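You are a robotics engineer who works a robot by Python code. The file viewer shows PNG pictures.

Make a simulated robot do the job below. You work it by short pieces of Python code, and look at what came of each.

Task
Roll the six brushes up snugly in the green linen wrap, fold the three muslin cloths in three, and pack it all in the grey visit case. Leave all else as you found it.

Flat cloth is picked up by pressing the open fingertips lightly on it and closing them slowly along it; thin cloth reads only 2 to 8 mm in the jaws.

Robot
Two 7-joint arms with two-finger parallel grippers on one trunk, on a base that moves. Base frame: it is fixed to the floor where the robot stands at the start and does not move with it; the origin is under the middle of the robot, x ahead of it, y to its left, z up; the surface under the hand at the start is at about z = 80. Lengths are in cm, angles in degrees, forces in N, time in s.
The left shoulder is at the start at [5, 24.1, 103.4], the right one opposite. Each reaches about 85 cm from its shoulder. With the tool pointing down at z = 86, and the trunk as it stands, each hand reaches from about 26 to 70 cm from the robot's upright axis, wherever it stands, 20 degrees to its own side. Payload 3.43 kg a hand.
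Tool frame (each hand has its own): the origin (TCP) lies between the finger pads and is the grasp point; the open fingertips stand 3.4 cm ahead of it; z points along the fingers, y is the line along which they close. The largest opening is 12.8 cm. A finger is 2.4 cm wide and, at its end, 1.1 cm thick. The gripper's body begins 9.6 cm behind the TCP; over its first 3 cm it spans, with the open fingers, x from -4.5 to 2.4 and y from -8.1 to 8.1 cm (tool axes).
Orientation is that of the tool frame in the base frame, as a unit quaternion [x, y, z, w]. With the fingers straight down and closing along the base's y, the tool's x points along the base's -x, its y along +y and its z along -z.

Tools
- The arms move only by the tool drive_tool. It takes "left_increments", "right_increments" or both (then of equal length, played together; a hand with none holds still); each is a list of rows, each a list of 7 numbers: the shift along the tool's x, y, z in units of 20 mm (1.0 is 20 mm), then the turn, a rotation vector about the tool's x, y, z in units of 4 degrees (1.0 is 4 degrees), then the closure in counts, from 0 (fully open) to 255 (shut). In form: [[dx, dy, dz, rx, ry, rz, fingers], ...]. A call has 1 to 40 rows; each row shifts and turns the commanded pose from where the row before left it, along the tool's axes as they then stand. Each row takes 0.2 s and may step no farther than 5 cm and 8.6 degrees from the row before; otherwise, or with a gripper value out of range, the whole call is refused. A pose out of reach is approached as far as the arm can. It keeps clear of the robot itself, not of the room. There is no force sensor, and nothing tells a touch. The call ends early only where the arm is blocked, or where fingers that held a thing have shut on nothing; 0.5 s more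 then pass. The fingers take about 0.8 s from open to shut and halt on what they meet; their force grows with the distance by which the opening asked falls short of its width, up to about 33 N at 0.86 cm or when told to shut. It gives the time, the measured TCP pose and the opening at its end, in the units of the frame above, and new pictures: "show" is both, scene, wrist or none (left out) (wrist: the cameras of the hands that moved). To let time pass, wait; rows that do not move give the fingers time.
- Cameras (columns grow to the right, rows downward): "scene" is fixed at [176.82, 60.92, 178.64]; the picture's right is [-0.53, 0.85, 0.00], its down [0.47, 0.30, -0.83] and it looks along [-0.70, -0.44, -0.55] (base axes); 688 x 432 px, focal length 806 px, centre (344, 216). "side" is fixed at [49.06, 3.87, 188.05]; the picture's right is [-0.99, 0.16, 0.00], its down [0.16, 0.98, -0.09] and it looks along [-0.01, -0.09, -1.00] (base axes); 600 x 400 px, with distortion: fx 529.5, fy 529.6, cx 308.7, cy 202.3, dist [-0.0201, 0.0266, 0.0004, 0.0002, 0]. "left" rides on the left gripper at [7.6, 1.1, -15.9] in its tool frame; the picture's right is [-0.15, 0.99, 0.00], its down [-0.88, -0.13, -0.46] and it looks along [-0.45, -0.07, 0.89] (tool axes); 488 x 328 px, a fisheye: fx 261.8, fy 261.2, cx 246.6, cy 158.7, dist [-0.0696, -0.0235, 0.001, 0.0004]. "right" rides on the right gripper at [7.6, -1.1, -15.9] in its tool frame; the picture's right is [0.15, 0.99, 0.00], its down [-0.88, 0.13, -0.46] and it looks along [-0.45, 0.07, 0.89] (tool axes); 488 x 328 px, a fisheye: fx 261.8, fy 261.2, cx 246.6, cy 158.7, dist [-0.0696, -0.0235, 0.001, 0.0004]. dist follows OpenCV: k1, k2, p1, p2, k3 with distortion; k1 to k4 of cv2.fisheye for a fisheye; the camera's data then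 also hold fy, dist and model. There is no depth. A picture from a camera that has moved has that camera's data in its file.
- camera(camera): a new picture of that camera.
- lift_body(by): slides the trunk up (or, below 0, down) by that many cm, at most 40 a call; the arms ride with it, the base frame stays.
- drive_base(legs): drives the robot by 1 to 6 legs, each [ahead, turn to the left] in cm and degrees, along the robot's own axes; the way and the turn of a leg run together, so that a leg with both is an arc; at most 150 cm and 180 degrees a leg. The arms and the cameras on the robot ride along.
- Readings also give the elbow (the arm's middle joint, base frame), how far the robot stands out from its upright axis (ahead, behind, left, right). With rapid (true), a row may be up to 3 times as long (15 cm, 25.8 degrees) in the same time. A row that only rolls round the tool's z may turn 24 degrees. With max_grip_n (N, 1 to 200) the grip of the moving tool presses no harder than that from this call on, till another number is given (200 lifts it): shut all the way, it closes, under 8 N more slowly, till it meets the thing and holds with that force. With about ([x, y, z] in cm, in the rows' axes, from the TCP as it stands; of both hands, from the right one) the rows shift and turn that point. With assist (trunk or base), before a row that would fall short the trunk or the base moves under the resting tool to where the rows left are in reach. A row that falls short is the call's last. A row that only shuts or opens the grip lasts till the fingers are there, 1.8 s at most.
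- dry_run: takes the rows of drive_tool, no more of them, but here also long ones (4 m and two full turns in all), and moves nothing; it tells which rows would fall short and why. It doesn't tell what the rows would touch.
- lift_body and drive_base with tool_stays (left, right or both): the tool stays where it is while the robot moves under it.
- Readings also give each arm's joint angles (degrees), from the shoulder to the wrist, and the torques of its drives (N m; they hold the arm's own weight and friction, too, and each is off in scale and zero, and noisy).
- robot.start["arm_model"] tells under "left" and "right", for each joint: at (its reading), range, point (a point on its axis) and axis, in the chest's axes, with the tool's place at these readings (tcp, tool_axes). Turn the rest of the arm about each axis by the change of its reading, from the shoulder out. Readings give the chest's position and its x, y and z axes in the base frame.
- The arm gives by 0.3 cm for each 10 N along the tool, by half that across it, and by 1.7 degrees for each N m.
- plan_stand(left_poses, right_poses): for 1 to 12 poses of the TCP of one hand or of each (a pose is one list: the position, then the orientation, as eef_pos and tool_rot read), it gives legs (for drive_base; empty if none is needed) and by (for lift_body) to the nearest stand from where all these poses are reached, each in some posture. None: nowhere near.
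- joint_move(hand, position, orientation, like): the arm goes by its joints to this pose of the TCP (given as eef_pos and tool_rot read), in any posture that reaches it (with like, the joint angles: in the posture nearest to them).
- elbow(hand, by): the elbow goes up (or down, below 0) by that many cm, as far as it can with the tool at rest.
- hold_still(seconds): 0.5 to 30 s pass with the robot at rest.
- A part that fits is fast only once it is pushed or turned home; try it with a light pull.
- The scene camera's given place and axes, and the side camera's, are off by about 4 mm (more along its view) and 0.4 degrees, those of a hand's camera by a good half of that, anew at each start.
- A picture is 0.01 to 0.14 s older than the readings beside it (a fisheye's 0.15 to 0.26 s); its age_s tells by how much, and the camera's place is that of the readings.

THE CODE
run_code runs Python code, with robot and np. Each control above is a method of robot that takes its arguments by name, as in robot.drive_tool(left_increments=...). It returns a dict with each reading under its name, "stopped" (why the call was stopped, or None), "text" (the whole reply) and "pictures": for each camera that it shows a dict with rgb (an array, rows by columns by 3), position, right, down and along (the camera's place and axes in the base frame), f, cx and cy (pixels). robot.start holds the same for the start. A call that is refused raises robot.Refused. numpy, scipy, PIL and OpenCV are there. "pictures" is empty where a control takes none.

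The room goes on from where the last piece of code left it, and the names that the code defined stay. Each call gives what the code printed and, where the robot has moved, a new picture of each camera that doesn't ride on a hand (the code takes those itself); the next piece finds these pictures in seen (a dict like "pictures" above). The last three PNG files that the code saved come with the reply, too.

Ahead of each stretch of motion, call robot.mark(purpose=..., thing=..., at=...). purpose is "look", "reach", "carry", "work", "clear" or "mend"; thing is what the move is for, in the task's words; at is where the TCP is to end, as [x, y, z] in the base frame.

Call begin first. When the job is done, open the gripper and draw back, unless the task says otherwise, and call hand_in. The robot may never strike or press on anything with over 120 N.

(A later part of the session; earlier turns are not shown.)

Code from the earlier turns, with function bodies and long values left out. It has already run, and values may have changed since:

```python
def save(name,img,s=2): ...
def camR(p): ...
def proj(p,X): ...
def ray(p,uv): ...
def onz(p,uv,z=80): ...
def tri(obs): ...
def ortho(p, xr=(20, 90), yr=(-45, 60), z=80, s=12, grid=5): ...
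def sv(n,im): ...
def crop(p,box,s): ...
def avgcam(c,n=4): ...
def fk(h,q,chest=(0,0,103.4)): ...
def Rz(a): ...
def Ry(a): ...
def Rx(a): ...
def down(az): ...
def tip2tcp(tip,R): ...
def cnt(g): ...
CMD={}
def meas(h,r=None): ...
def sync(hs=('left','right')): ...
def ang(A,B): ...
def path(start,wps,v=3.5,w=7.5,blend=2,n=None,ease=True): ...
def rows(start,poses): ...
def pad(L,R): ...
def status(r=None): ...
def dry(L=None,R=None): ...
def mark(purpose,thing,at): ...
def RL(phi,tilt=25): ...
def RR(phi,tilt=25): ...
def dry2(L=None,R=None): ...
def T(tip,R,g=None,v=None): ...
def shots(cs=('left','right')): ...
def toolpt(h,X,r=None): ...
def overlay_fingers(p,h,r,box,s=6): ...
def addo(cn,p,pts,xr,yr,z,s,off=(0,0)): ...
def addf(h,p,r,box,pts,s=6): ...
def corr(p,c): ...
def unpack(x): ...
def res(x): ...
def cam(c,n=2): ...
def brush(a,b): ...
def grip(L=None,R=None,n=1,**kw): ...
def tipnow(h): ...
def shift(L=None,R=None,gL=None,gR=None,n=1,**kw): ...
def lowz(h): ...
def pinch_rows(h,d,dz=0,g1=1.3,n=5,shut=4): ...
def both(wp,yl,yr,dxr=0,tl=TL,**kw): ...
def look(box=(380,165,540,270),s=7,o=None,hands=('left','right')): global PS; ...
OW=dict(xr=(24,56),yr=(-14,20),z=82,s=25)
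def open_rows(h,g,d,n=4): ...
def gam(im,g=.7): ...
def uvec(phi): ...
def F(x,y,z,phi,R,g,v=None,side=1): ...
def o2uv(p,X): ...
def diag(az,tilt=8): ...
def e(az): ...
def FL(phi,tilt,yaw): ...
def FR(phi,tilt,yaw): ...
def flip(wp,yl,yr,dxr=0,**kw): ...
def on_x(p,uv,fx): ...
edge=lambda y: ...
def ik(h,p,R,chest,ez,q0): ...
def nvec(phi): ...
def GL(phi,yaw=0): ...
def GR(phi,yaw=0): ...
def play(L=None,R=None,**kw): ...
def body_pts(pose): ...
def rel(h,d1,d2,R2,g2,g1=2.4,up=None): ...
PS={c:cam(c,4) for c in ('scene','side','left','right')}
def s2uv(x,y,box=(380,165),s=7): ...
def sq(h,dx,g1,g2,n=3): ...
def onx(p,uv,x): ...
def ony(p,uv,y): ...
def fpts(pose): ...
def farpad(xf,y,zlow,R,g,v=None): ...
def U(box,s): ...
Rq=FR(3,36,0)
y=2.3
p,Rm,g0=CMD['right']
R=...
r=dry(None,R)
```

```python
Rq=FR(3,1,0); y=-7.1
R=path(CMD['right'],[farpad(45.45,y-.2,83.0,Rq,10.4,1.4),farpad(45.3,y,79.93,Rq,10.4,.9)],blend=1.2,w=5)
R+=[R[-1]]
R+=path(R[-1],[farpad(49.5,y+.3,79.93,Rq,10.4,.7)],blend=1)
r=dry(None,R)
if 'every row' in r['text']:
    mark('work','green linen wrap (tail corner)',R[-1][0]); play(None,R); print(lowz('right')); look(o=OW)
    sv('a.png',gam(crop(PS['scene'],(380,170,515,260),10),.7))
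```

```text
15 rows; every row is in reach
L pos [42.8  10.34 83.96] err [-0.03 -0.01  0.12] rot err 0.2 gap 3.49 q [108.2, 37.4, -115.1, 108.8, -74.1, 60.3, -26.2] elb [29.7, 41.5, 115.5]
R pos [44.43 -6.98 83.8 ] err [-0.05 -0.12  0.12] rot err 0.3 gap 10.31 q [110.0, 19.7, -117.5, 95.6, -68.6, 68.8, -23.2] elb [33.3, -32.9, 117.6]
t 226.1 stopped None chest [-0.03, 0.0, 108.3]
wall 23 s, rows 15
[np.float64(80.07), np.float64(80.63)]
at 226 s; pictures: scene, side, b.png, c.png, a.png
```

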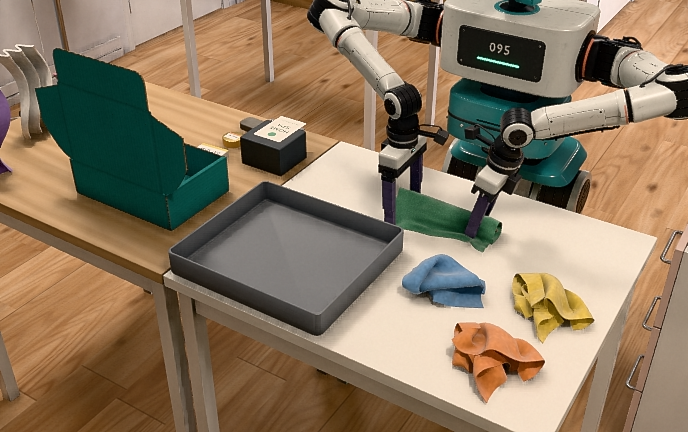

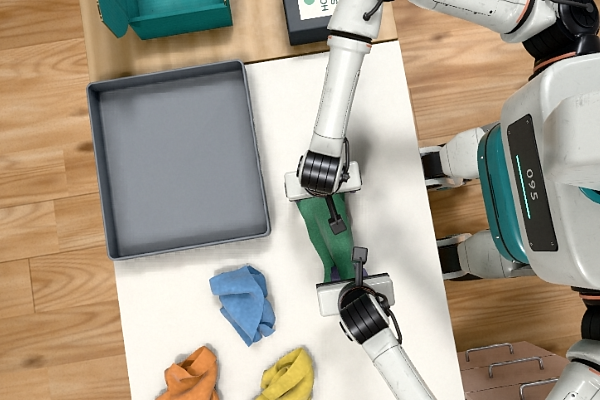

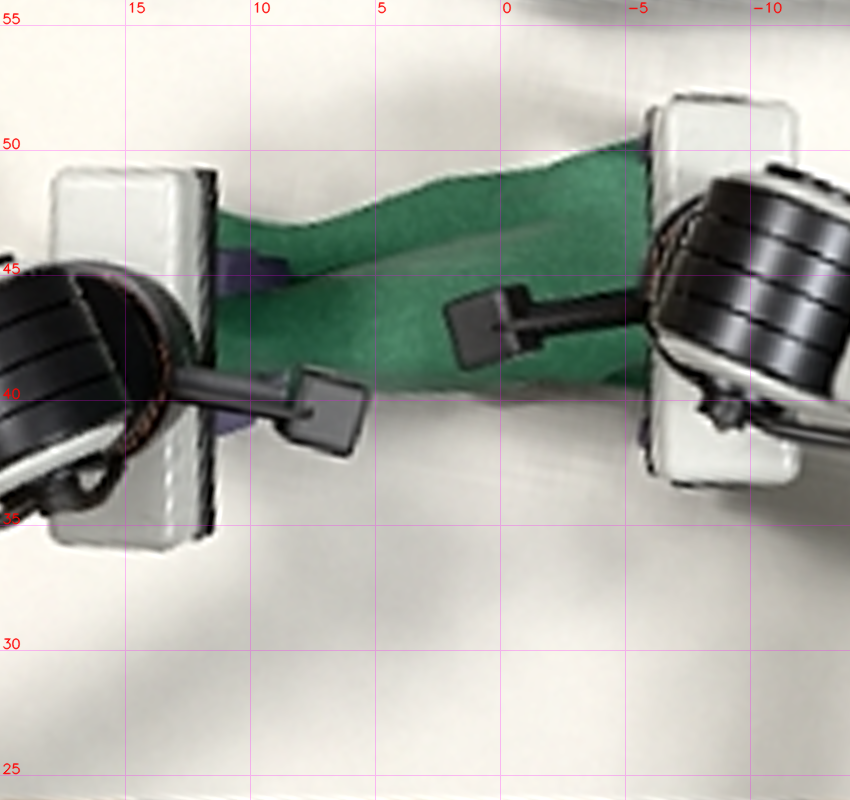

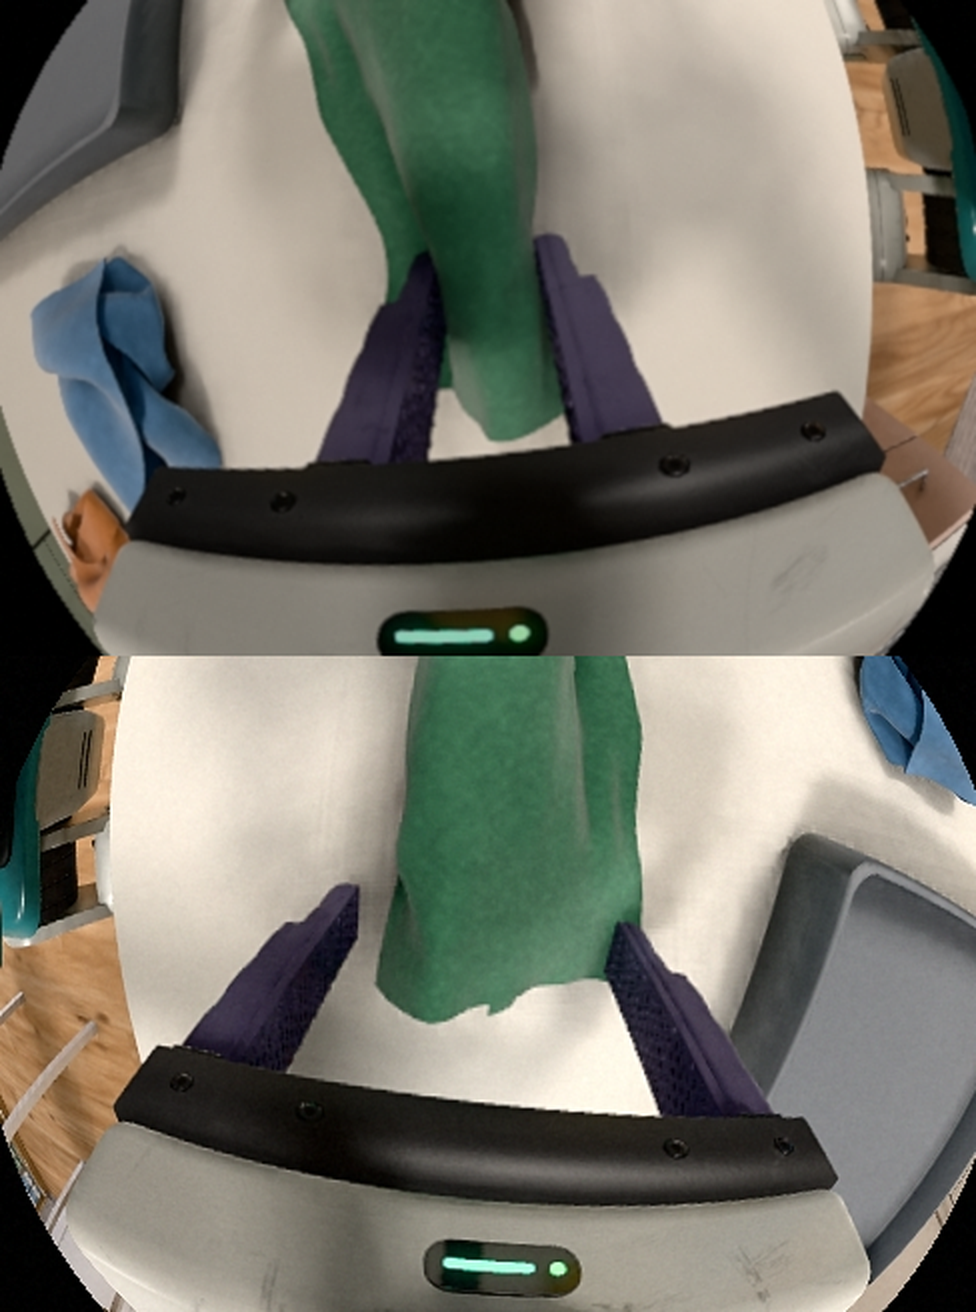

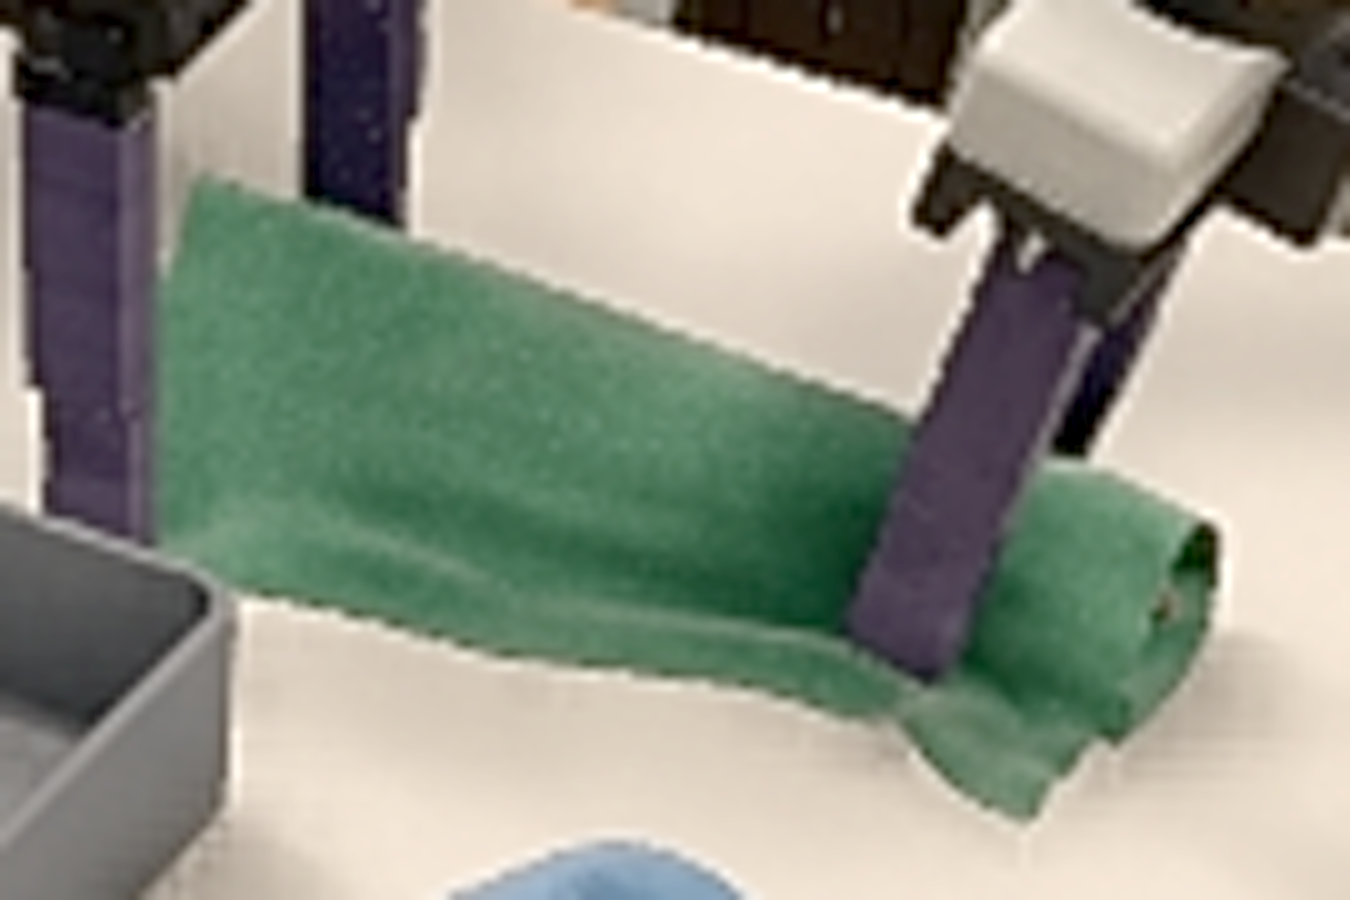

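```python
print(onz(PS['right'],(490/2,(1012-656)/2),80.3).round(1))
Rq=FR(0,16,0); y=-2.0; p,Rm,g0=CMD['right']
R=path(CMD['right'],[(p+[.6,0,0],Rm,10.4,.6),(p+[.6,.2,1.8],Rm,9.8,1.2),farpad(47.0,y-1.6,84.2,FR(1,11,0),7.6,1.6),farpad(44.85,y-.3,83.7,Rq,5.6,1.0),farpad(44.8,y,80.22,Rq,5.5,.8)],blend=1.2,w=5)
r=dry(None,R)
if 'every row' in r['text']:
    mark('reach','green linen wrap with the brushes',R[-1][0]); play(None,R)
    p,Rm,g0=CMD['right']; mark('work','green linen wrap with the brushes',p+[.6,0,0])
    play(None,[(p+[.2,0,0],Rm,4.7),(p+[.4,0,0],Rm,4.0),(p+[.6,0,0],Rm,3.4),(p+[.6,0,0],Rm,3.3)]); print(lowz('right')); look(o=OW)
    sv('a.png',gam(crop(PS['scene'],(380,170,515,260),10),.7))
```

```text
[ 45.  -10.9  80.3]
13 rows; every row is in reach
L pos [42.8  10.33 83.96] err [-0.03 -0.02  0.12] rot err 0.3 gap 3.49 q [108.1, 37.4, -115.1, 108.8, -74.1, 60.3, -26.2] elb [29.7, 41.5, 115.5]
R pos [42.01 -3.07 83.87] err [-0.04 -0.13  0.05] rot err 0.3 gap 5.67 q [108.2, 26.2, -115.1, 105.9, -72.5, 54.8, -18.6] elb [32.4, -36.2, 116.5]
t 229.0 stopped None chest [-0.02, -0.01, 108.35]
wall 21 s, rows 13
L pos [42.82 10.34 83.96] err [-0.01 -0.01  0.12] rot err 0.3 gap 3.46 q [108.1, 37.4, -115.1, 108.8, -74.1, 60.2, -26.2] elb [29.7, 41.5, 115.5]
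R pos [42.63 -3.1  83.88] err [-0.02 -0.16  0.06] rot err 0.1 gap 3.19 q [107.9, 26.3, -114.9, 104.9, -72.5, 54.8, -19.5] elb [32.5, -36.2, 116.3]
t 229.9 stopped None chest [-0.01, 0.0, 108.35]
wall 7 s, rows 4
[np.float64(80.28), np.float64(80.28)]
at 230 s; pictures: scene, side, b.png, c.png, a.png
```

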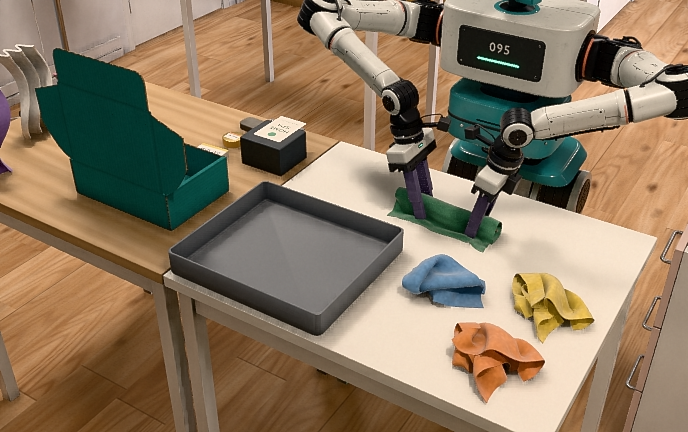

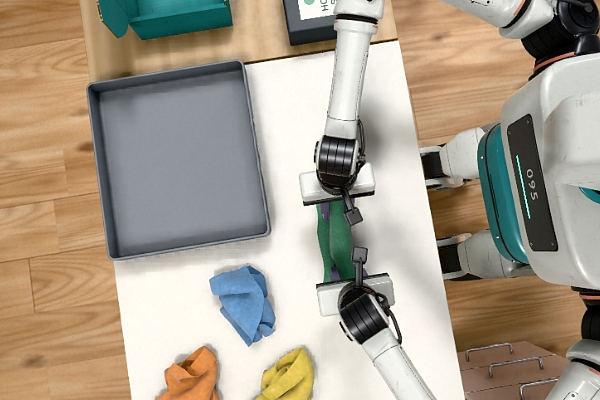

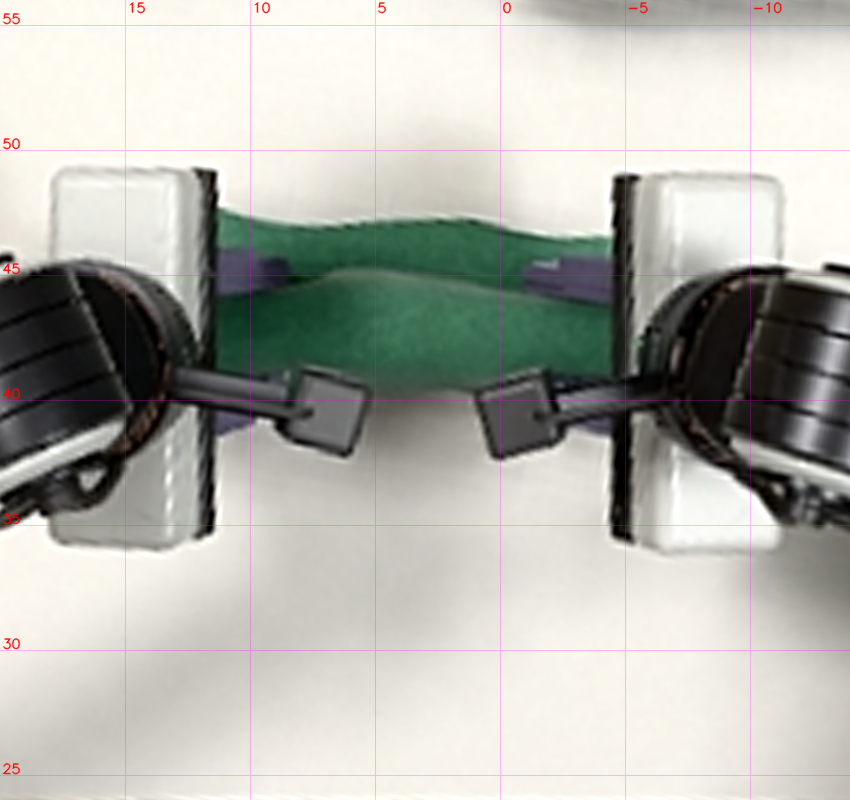

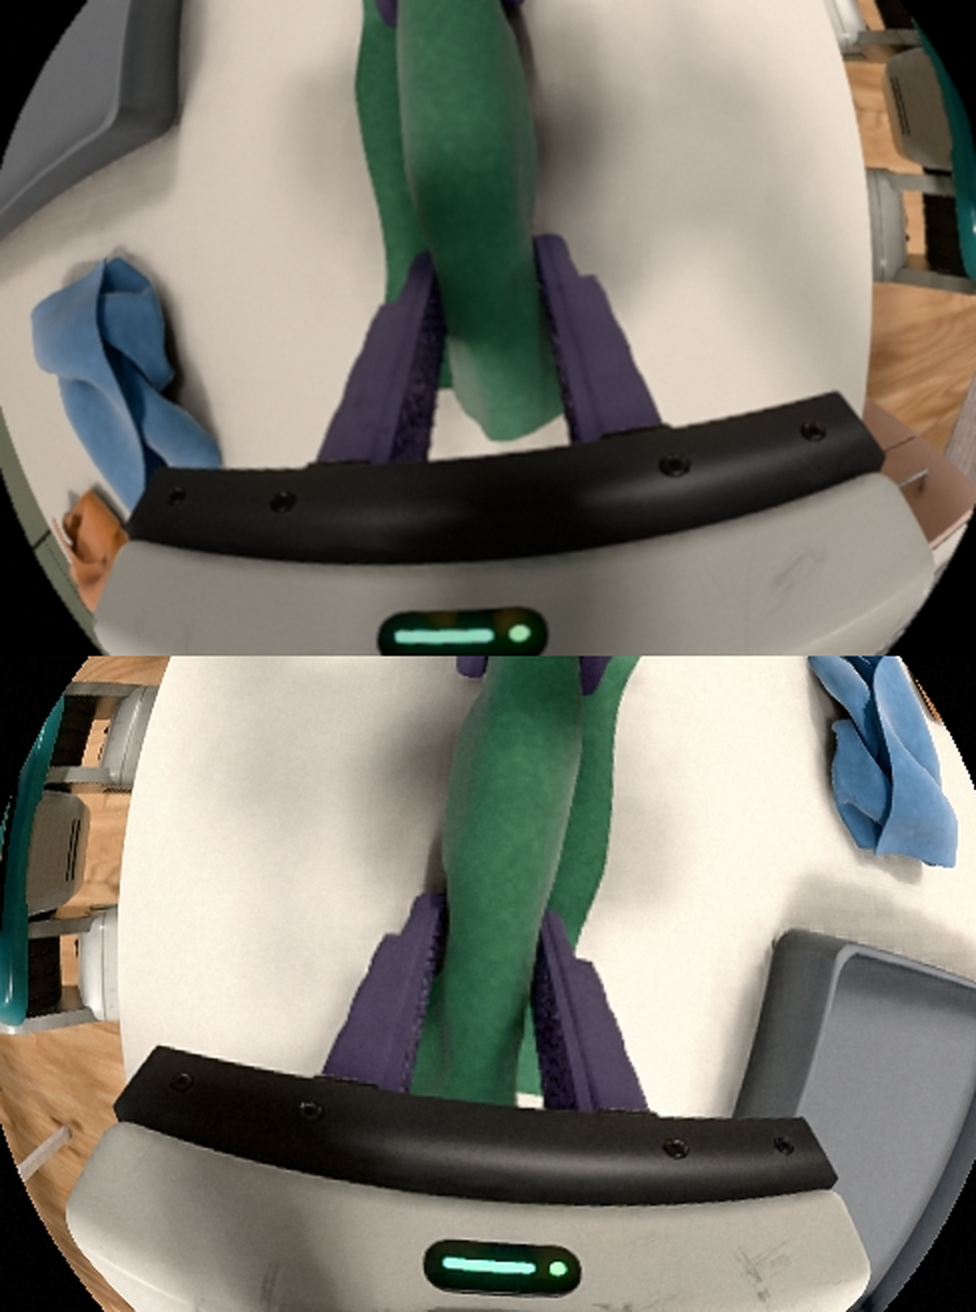

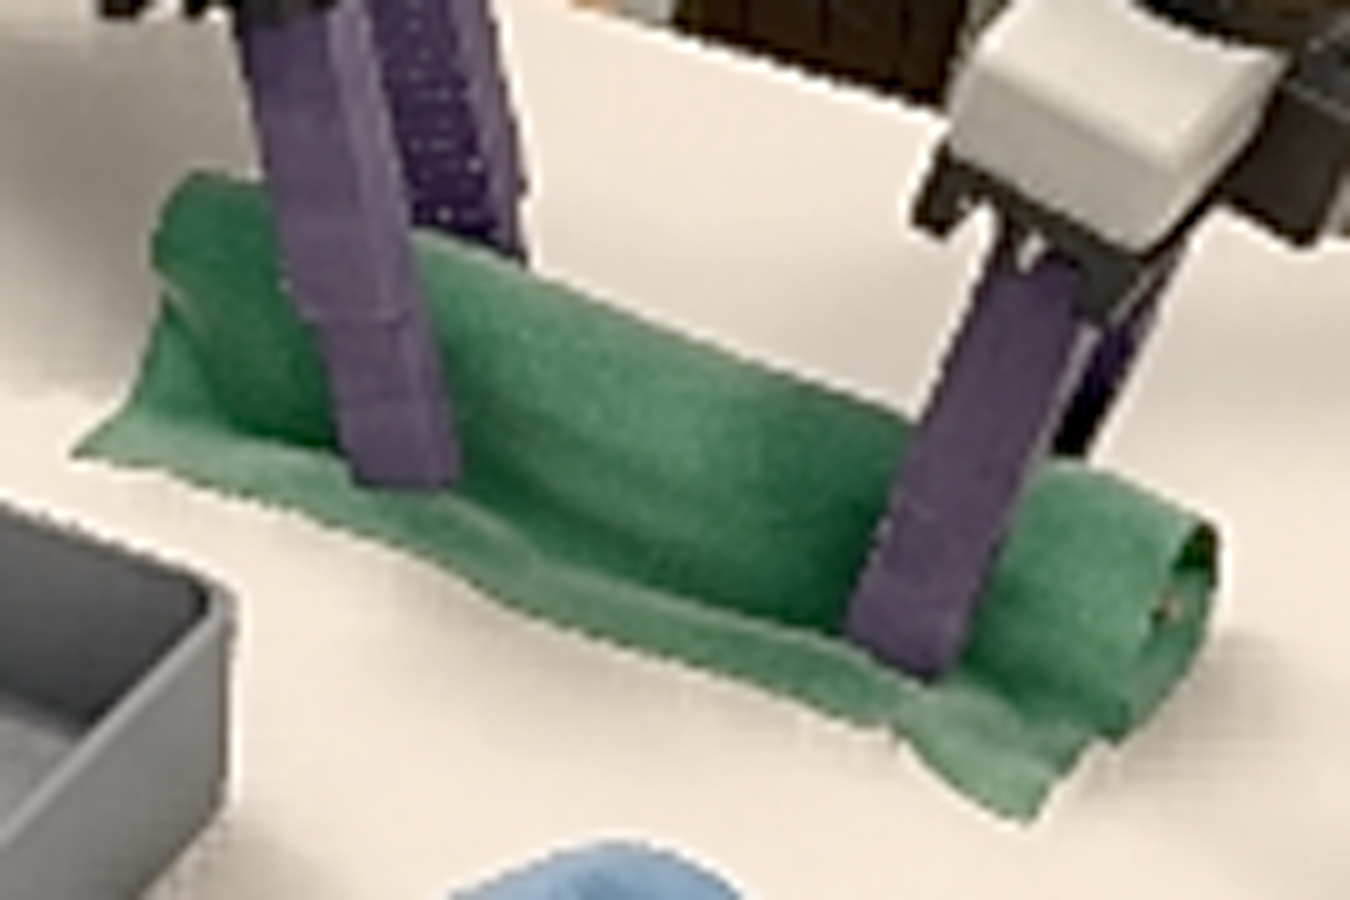

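```python
sc=cam('scene',8)
sv('a.png',gam(crop(sc,(478,212,512,248),26),.7))
u=U((380,170),10)
print([np.round(ony(sc,u(1166,605),y),1) for y in (12,13,14,15)])
print('mouth',[np.round(ony(sc,u(*q),15.2),1) for q in [(1200,525),(1220,570),(1165,570),(1205,660),(1115,740)]])
```

```text
[array([35.3, 12. , 77.1]), array([38.2, 13. , 79.2]), array([41.1, 14. , 81.2]), array([44. , 15. , 83.3])]
mouth [array([43.1, 15.2, 84.9]), array([41.4, 15.2, 82.8]), array([44.9, 15.2, 84.8]), array([41.6, 15.2, 80.6]), array([46.6, 15.2, 81.5])]
at 230 s; pictures: a.png
```

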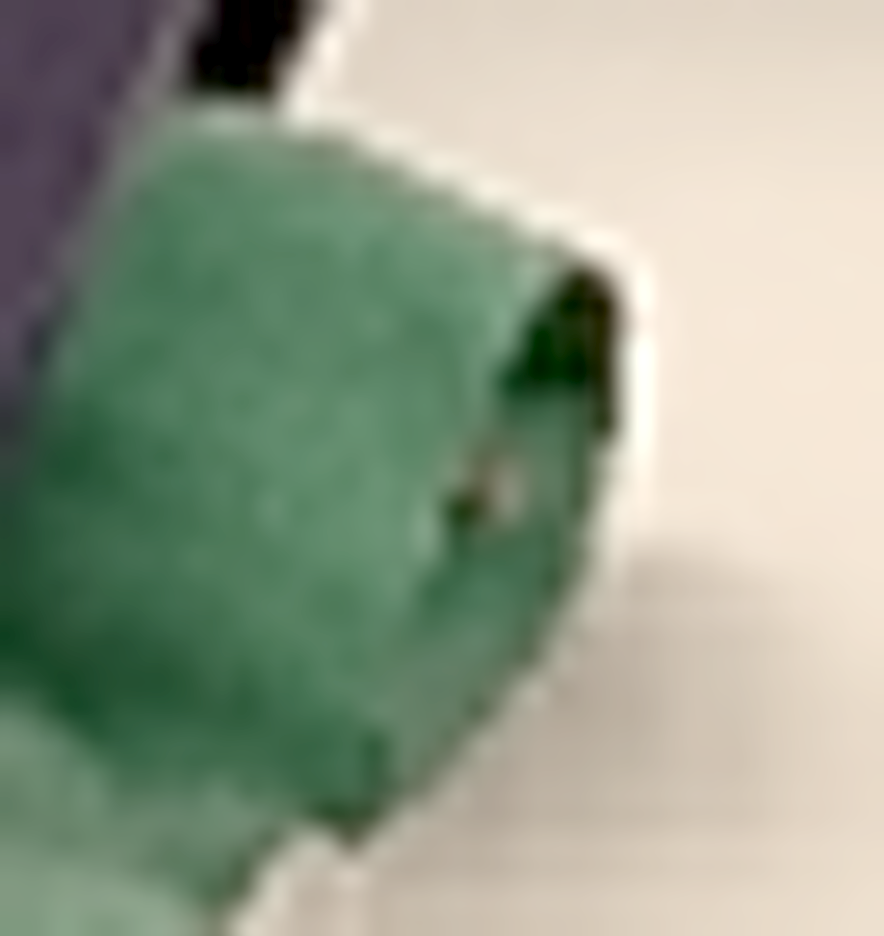

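```python
def rigid(c0,wps):
    "both hands move as one body; wps: (centre, phi[,v]) of the point c0"
    out={}
    for h in('left','right'):
        p,Rm,g=CMD[h]; out[h]=[]
        for w in wps:
            Q=Ry(w[1]) if np.isscalar(w[1]) else w[1]
            out[h].append((np.asarray(w[0],float)+Q@(p-c0),Q@Rm,g)+tuple(w[2:]))
    return out['left'],out['right']
c0=np.array([42.75,3.0,82.0])
for xe,ph in[(50.5,35),(48,35),(50.5,25)]:
    wl,wr=rigid(c0,[((43,3,88),5),((xe-4.5,-21.5,87),ph),((xe-4.5,-21.5,84.6),ph),((xe-2,-21.5,82.8),ph/2),((xe,-21.5,82.1),0)])
    L=path(CMD['left'],wl); R=path(CMD['right'],wr,n=len(L)); r=dry(L,R)
    print(xe,ph,[body_pts(w)[np.argmin(body_pts(w)[:,2])].round(1) for w in wr[2:4]])
```

```text
17 rows; left hand would fall short: row 10, 11 (row 10: the arm would meet the robot's body; short by 2.3 cm and 3.0 degrees; another posture of the arm reaches the last pose; with assist the robot looks for a place from which the rows are in reach)
50.5 35 [array([ 58.2, -34.4,  88. ]), array([ 59.1, -34.4,  89.7])]
17 rows; left hand would fall short: row 10, 11 (row 10: the arm would meet the robot's body; short by 0.6 cm and 1.0 degrees; no clear posture reaches the last pose from here; it does with the base 20.0 cm ahead and 0.0 to the left; it does with the tool turned by [-11.0, 10.0, -2.0] degrees about the base axes; with assist the robot looks for a place from which the rows are in reach)
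48 35 [array([ 55.7, -34.4,  88. ]), array([ 56.6, -34.4,  89.7])]
15 rows; left hand would fall short: row 10, 11 (row 10: the arm would meet the robot's body; short by 0.5 cm and 0.0 degrees; another posture of the arm reaches the last pose; with assist the robot looks for a place from which the rows are in reach)
50.5 25 [array([ 57.4, -34.4,  90.1]), array([ 58.4, -34.4,  90.6])]
at 230 s; pictures: scene, side
```

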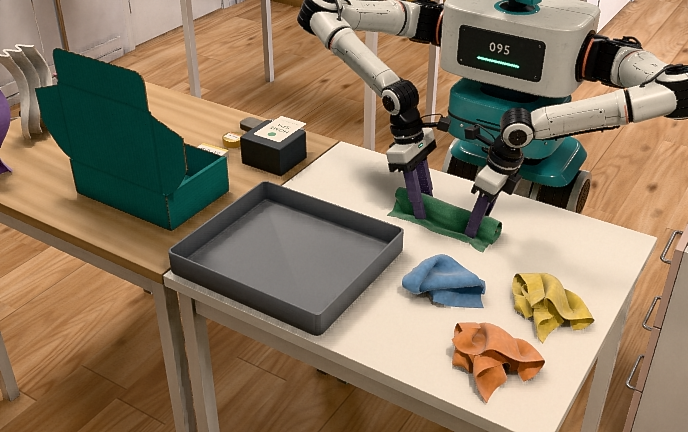

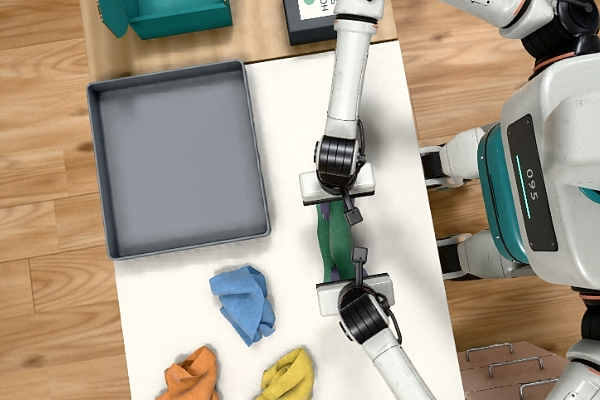

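```python
for xe,ye,ph,yw in[(50.5,-17,30,0),(49,-19,35,-12),(47,-20,35,-20),(45,-21,40,-30)]:
    Z=Rz(yw); d=Z@[1,0,0]; E=np.array([xe,ye,82.1]); up=np.array([0,0,1.])
    wl,wr=rigid(c0,[((43,3,88),5),(E-4.5*d+4.9*up,Z@Ry(ph)),(E-4.5*d+2.5*up,Z@Ry(ph)),(E-2*d+.7*up,Z@Ry(ph/2)),(E,Z)])
    L=path(CMD['left'],wl); R=path(CMD['right'],wr,n=len(L)); print(xe,ye,ph,yw); r=dry(L,R)
    print([body_pts(w)[np.argmin(body_pts(w)[:,2])].round(1) for w in wr[2:4]])
```

```text
50.5 -17 30 0
15 rows; every row is in reach
[array([ 57.8, -29.9,  89.1]), array([ 58.8, -29.9,  90.2])]
49 -19 35 -12
16 rows; left hand would fall short: row 9, 10 (row 9: the arm would meet the robot's body; short by 2.3 cm and 3.0 degrees; another posture of the arm reaches the last pose; with assist the robot looks for a place from which the rows are in reach)
[array([ 53.8, -33.2,  88. ]), array([ 54.7, -33.4,  89.7])]
47 -20 35 -20
16 rows; left hand would fall short: row 9, 10 (row 9: the arm is stretched; short by 3.0 cm and 5.0 degrees; another posture of the arm reaches the last pose; with assist the robot looks for a place from which the rows are in reach)
[array([ 49.8, -34.8,  88. ]), array([ 50.6, -35.1,  89.7])]
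45 -21 40 -30
17 rows; left hand would fall short: row 8, 9, 10 (row 8: the arm is stretched; short by 1.1 cm and 2.0 degrees; another posture of the arm reaches the last pose; with assist the robot looks for a place from which the rows are in reach)
[array([ 45.4, -36.1,  87. ]), array([ 46.2, -36.6,  89.3])]
at 230 s; pictures: scene, side
```

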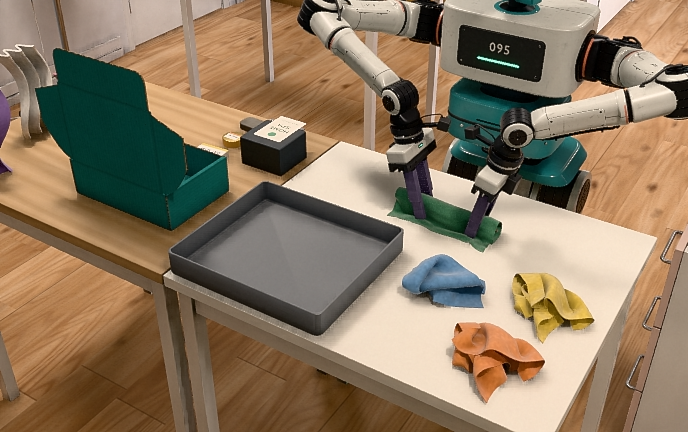

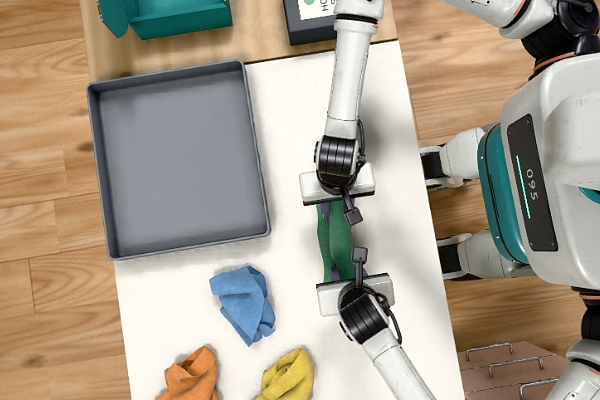

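```python
mark('work','rolled green wrap',CMD['left'][0])
grip(L=2.3,R=2.3,max_grip_n=10)
G0={h:CMD[h] for h in CMD}
wl,wr=rigid(c0,[((42.9,2.5,84.5),3,1.0),((44,-3,86.6),18,1.6)])
L=path(CMD['left'],wl,w=5); R=path(CMD['right'],wr,n=len(L),w=5); r=dry(L,R)
if 'every row' in r['text']:
    mark('carry','rolled green wrap',L[-1][0]); play(L,R); look(box=(340,130,530,260),s=7,o=OW)
```

```text
L pos [42.81 10.34 83.97] err [-0.02 -0.01  0.13] rot err 0.2 gap 3.44 q [108.1, 37.4, -115.1, 108.8, -74.2, 60.2, -26.1] elb [29.7, 41.5, 115.6]
R pos [42.6 -3.1 83.9] err [-0.05 -0.16  0.08] rot err 0.1 gap 2.98 q [107.9, 26.3, -114.9, 105.0, -72.4, 54.9, -19.5] elb [32.5, -36.2, 116.3]
t 230.5 stopped None chest [-0.02, -0.01, 108.35]
wall 6 s, rows 1
9 rows; every row is in reach
L pos [44.61  4.38 88.32] err [-0.03  0.03 -0.01] rot err 0.1 gap 2.69 q [103.3, 21.6, -106.8, 81.4, -52.9, 79.3, -35.2] elb [33.9, 33.8, 114.6]
R pos [44.52 -9.08 88.42] err [ 0.05 -0.14  0.06] rot err 0.2 gap 2.67 q [104.4, 30.0, -108.4, 85.8, -52.2, 78.9, -39.3] elb [32.1, -38.0, 114.7]
t 232.7 stopped None chest [0.0, 0.0, 108.35]
wall 25 s, rows 9
at 233 s; pictures: scene, side, a.png, b.png, c.png
```

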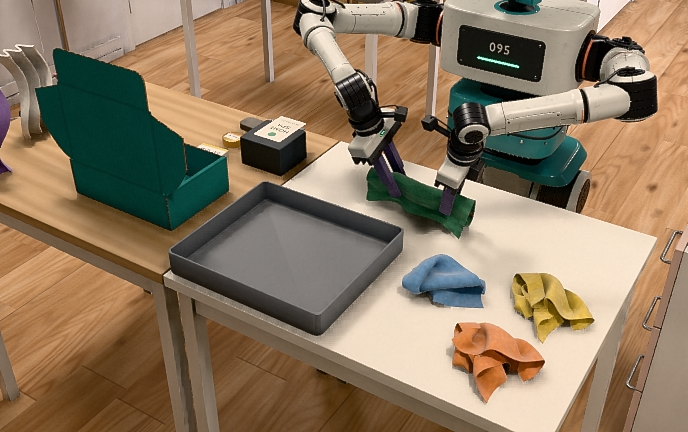

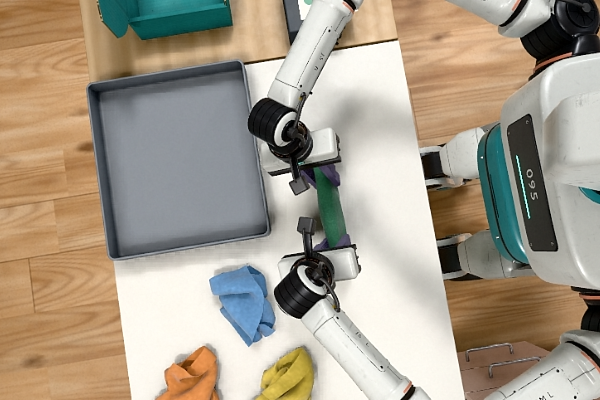

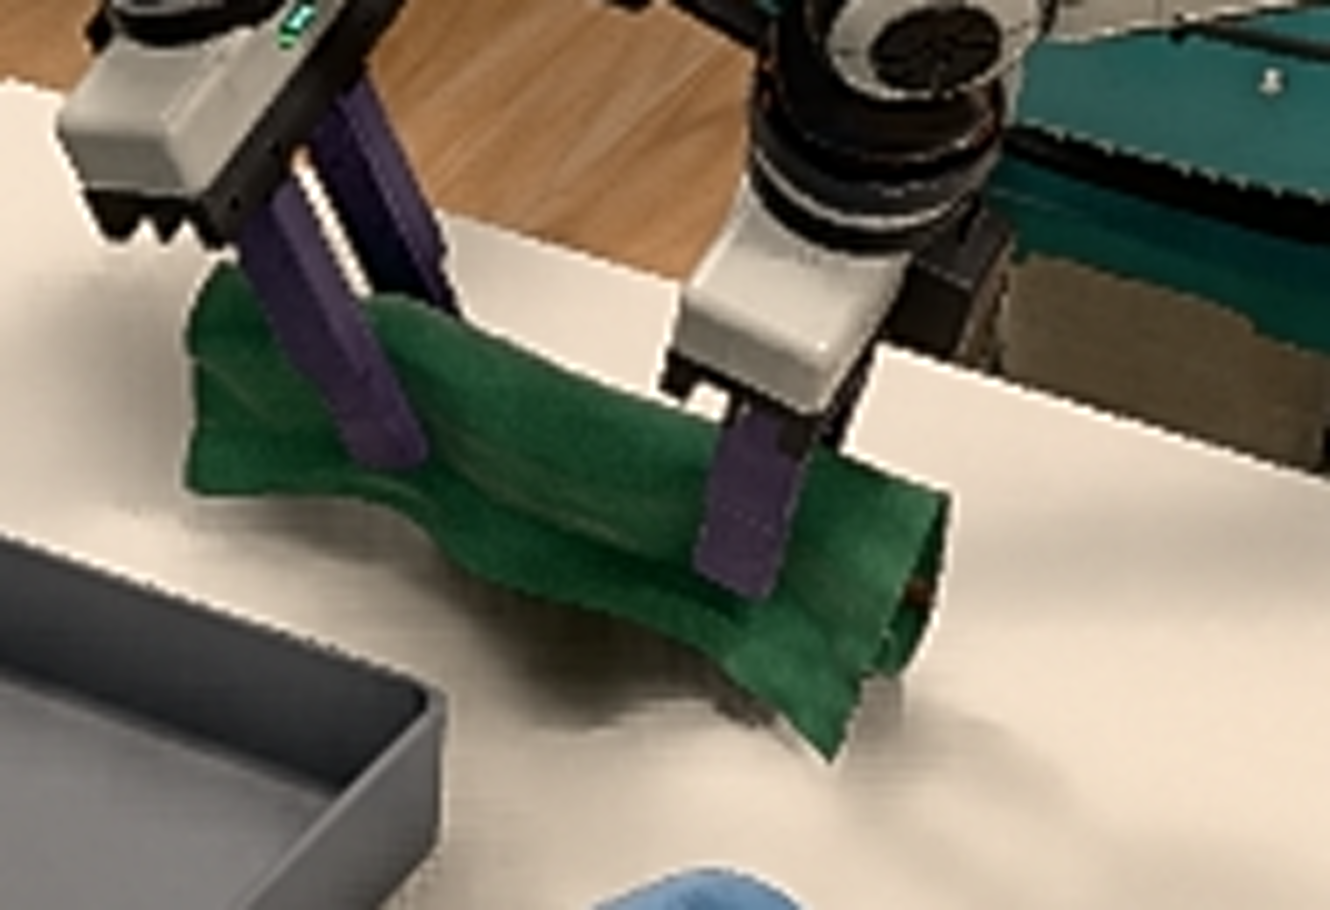

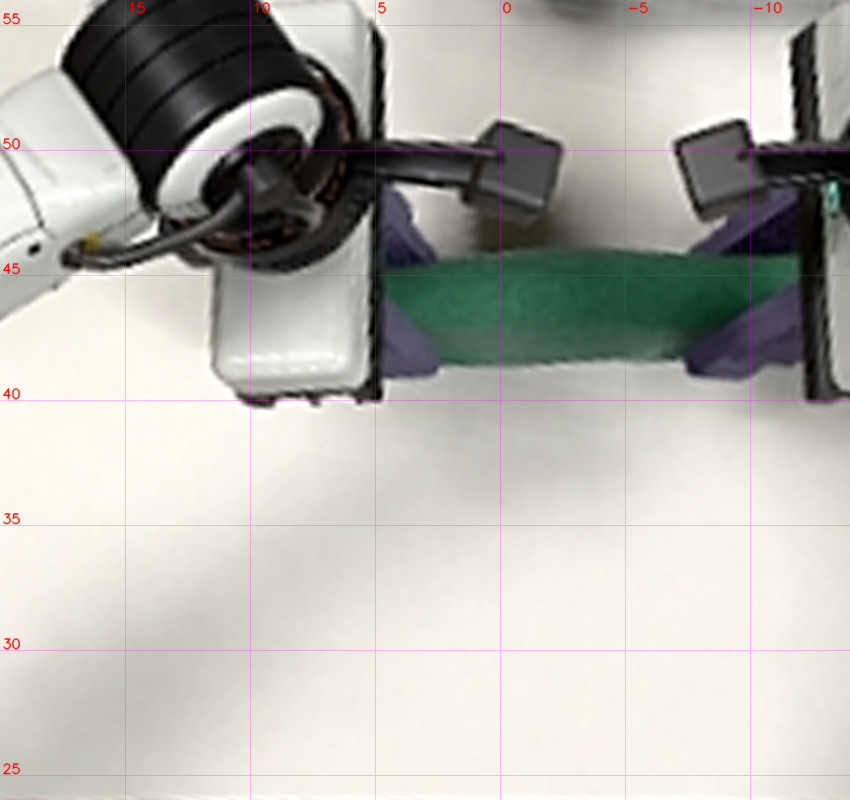

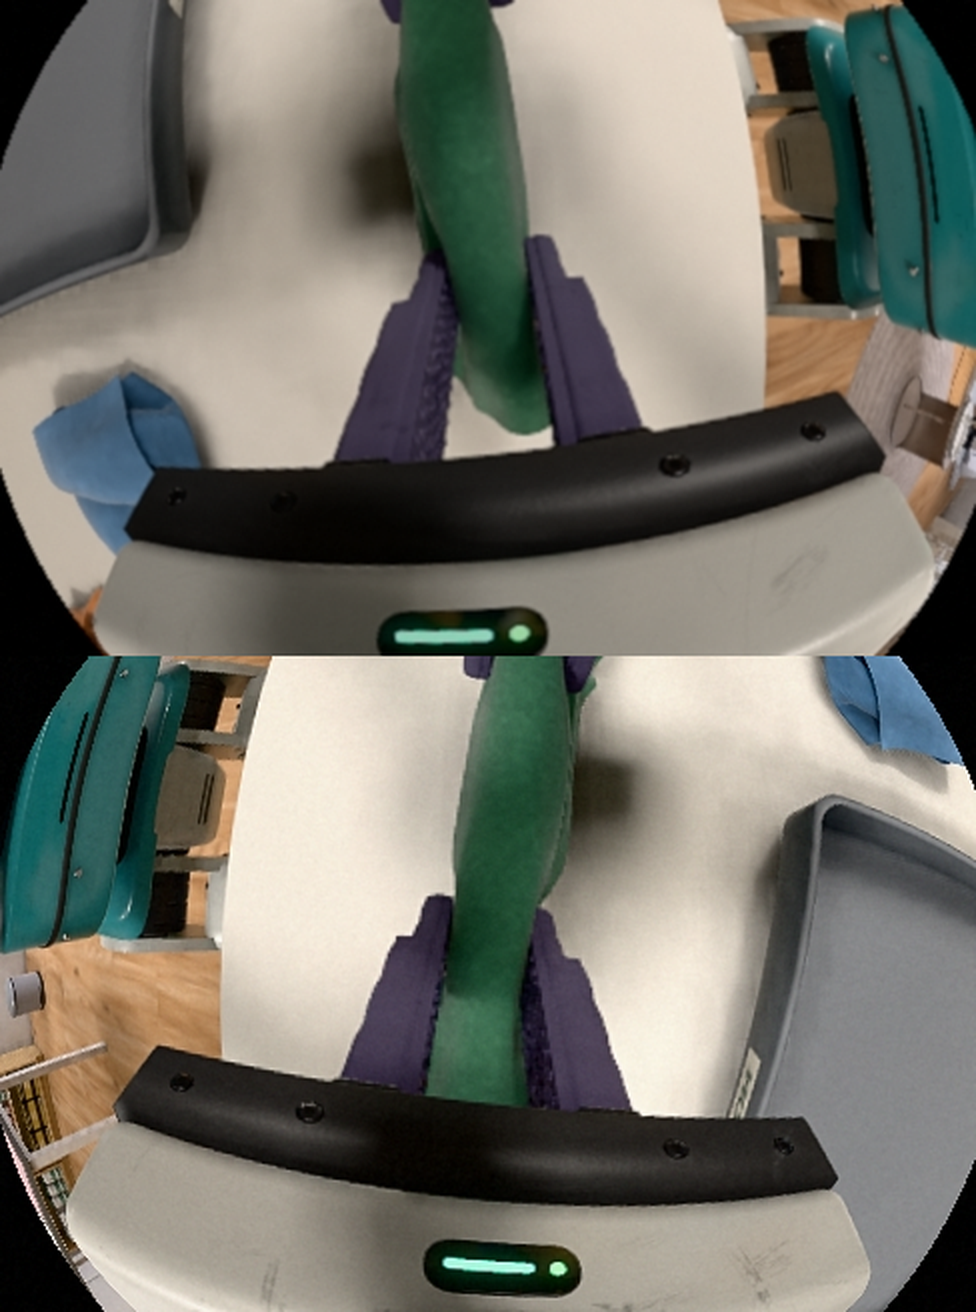

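```python
u=U((340,130),7); sc=PS['scene']
for x in (44.5,45.5,46.5):
    print(x,[np.round(onx(sc,u(*q),x),1).tolist()[1:] for q in [(190,492),(390,505),(460,570),(600,610),(715,655),(832,760)]])
print('left mouth',[np.round(ony(sc,u(*q),9.2),1).tolist() for q in [(945,495),(938,600),(895,678),(865,675),(915,592)]])
print(fpts(CMD['left']).round(1)[[0,1,2,3,4,5,6,7]])
X,er=tri([(sc,u(832,760)),(PS['right'],(597/2,(680-656)/2))]); print(X,er)
```

```text
44.5 [[-15.9, 80.5], [-8.6, 82.5], [-6.0, 81.0], [-1.1, 81.2], [2.9, 81.0], [7.1, 78.6]]
45.5 [[-15.3, 81.2], [-8.1, 83.2], [-5.5, 81.7], [-0.6, 81.9], [3.3, 81.7], [7.5, 79.3]]
46.5 [[-14.7, 82.0], [-7.6, 83.9], [-5.0, 82.4], [-0.2, 82.7], [3.8, 82.4], [7.9, 80.1]]
left mouth [[43.0, 9.2, 88.2], [42.6, 9.2, 84.2], [45.5, 9.2, 83.0], [47.9, 9.2, 84.5], [44.6, 9.2, 85.6]]
[[42.6  2.4 85.8]
 [41.6  2.4 86.1]
 [44.8  2.4 85.1]
 [45.8  2.4 84.8]
 [42.4  4.7 85.3]
 [41.4  4.7 85.6]
 [44.6  4.7 84.6]
 [45.7  4.7 84.2]]
[45.46626608  6.6719172  78.6220535 ] [0.82, 0.82]
at 233 s; pictures: none, as the robot has not moved
```

```python
def rigid(c0,wps,G=None):
    G=G or CMD; out={}
    for h in('left','right'):
        p,Rm,g=G[h]; out[h]=[]
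        for w in wps:
            Q=Ry(w[1]) if np.isscalar(w[1]) else w[1]
            out[h].append((np.asarray(w[0],float)+Q@(p-c0),Q@Rm,g)+tuple(w[2:]))
    return out['left'],out['right']
for ye,ph in[(-16.5,30),(-15.5,30),(-14.5,30),(-14,27)]:
    wl,wr=rigid(c0,[((44,-7,88),24,2.0),((43.7,ye+.3,87.4),ph,2.0),((46.6,ye,84.5),ph,.9),((49.6,ye,83.1),22,.8),((51.3,ye,82.75),14,.7)],G0)
    L=path(CMD['left'],wl,w=5,blend=1.5); R=path(CMD['right'],wr,n=len(L),w=5,blend=1.5); r=dry(L,R)
    if 'every row' in r['text']: break
print(ye,ph,[round(fpts(k)[:,2].min(),2) for k in L[-7:]],min(body_pts(k)[:,2].min() for k in R))
if 'every row' in r['text']:
    mark('carry','rolled green wrap',L[-1][0]); play(L,R); print(lowz('left'),lowz('right'))
    look(box=(310,130,500,260),s=7,o=dict(xr=(38,62),yr=(-34,2),z=82,s=25))
```

```text
19 rows; every row is in reach
-16.5 30 [np.float64(81.57), np.float64(81.25), np.float64(80.94), np.float64(80.67), np.float64(80.55), np.float64(80.5), np.float64(80.49)] 89.03965583062265
L pos [51.5  -9.09 85.52] err [-0.32  0.06  1.  ] rot err 0.8 gap 2.65 q [95.1, -11.8, -107.8, 34.3, -51.3, 85.1, -46.0] elb [34.9, 15.9, 110.2]
R pos [ 51.52 -22.52  85.3 ] err [-0.12 -0.08  0.76] rot err 0.4 gap 2.52 q [100.9, 37.4, -112.0, 68.6, -54.9, 84.5, -62.8] elb [30.4, -41.5, 112.2]
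t 237.0 stopped None chest [-0.24, 0.05, 108.09]
wall 48 s, rows 19
[np.float64(82.39), np.float64(81.43)] [np.float64(81.23), np.float64(82.12)]
at 238 s; pictures: scene, side, a.png, b.png, c.png
```

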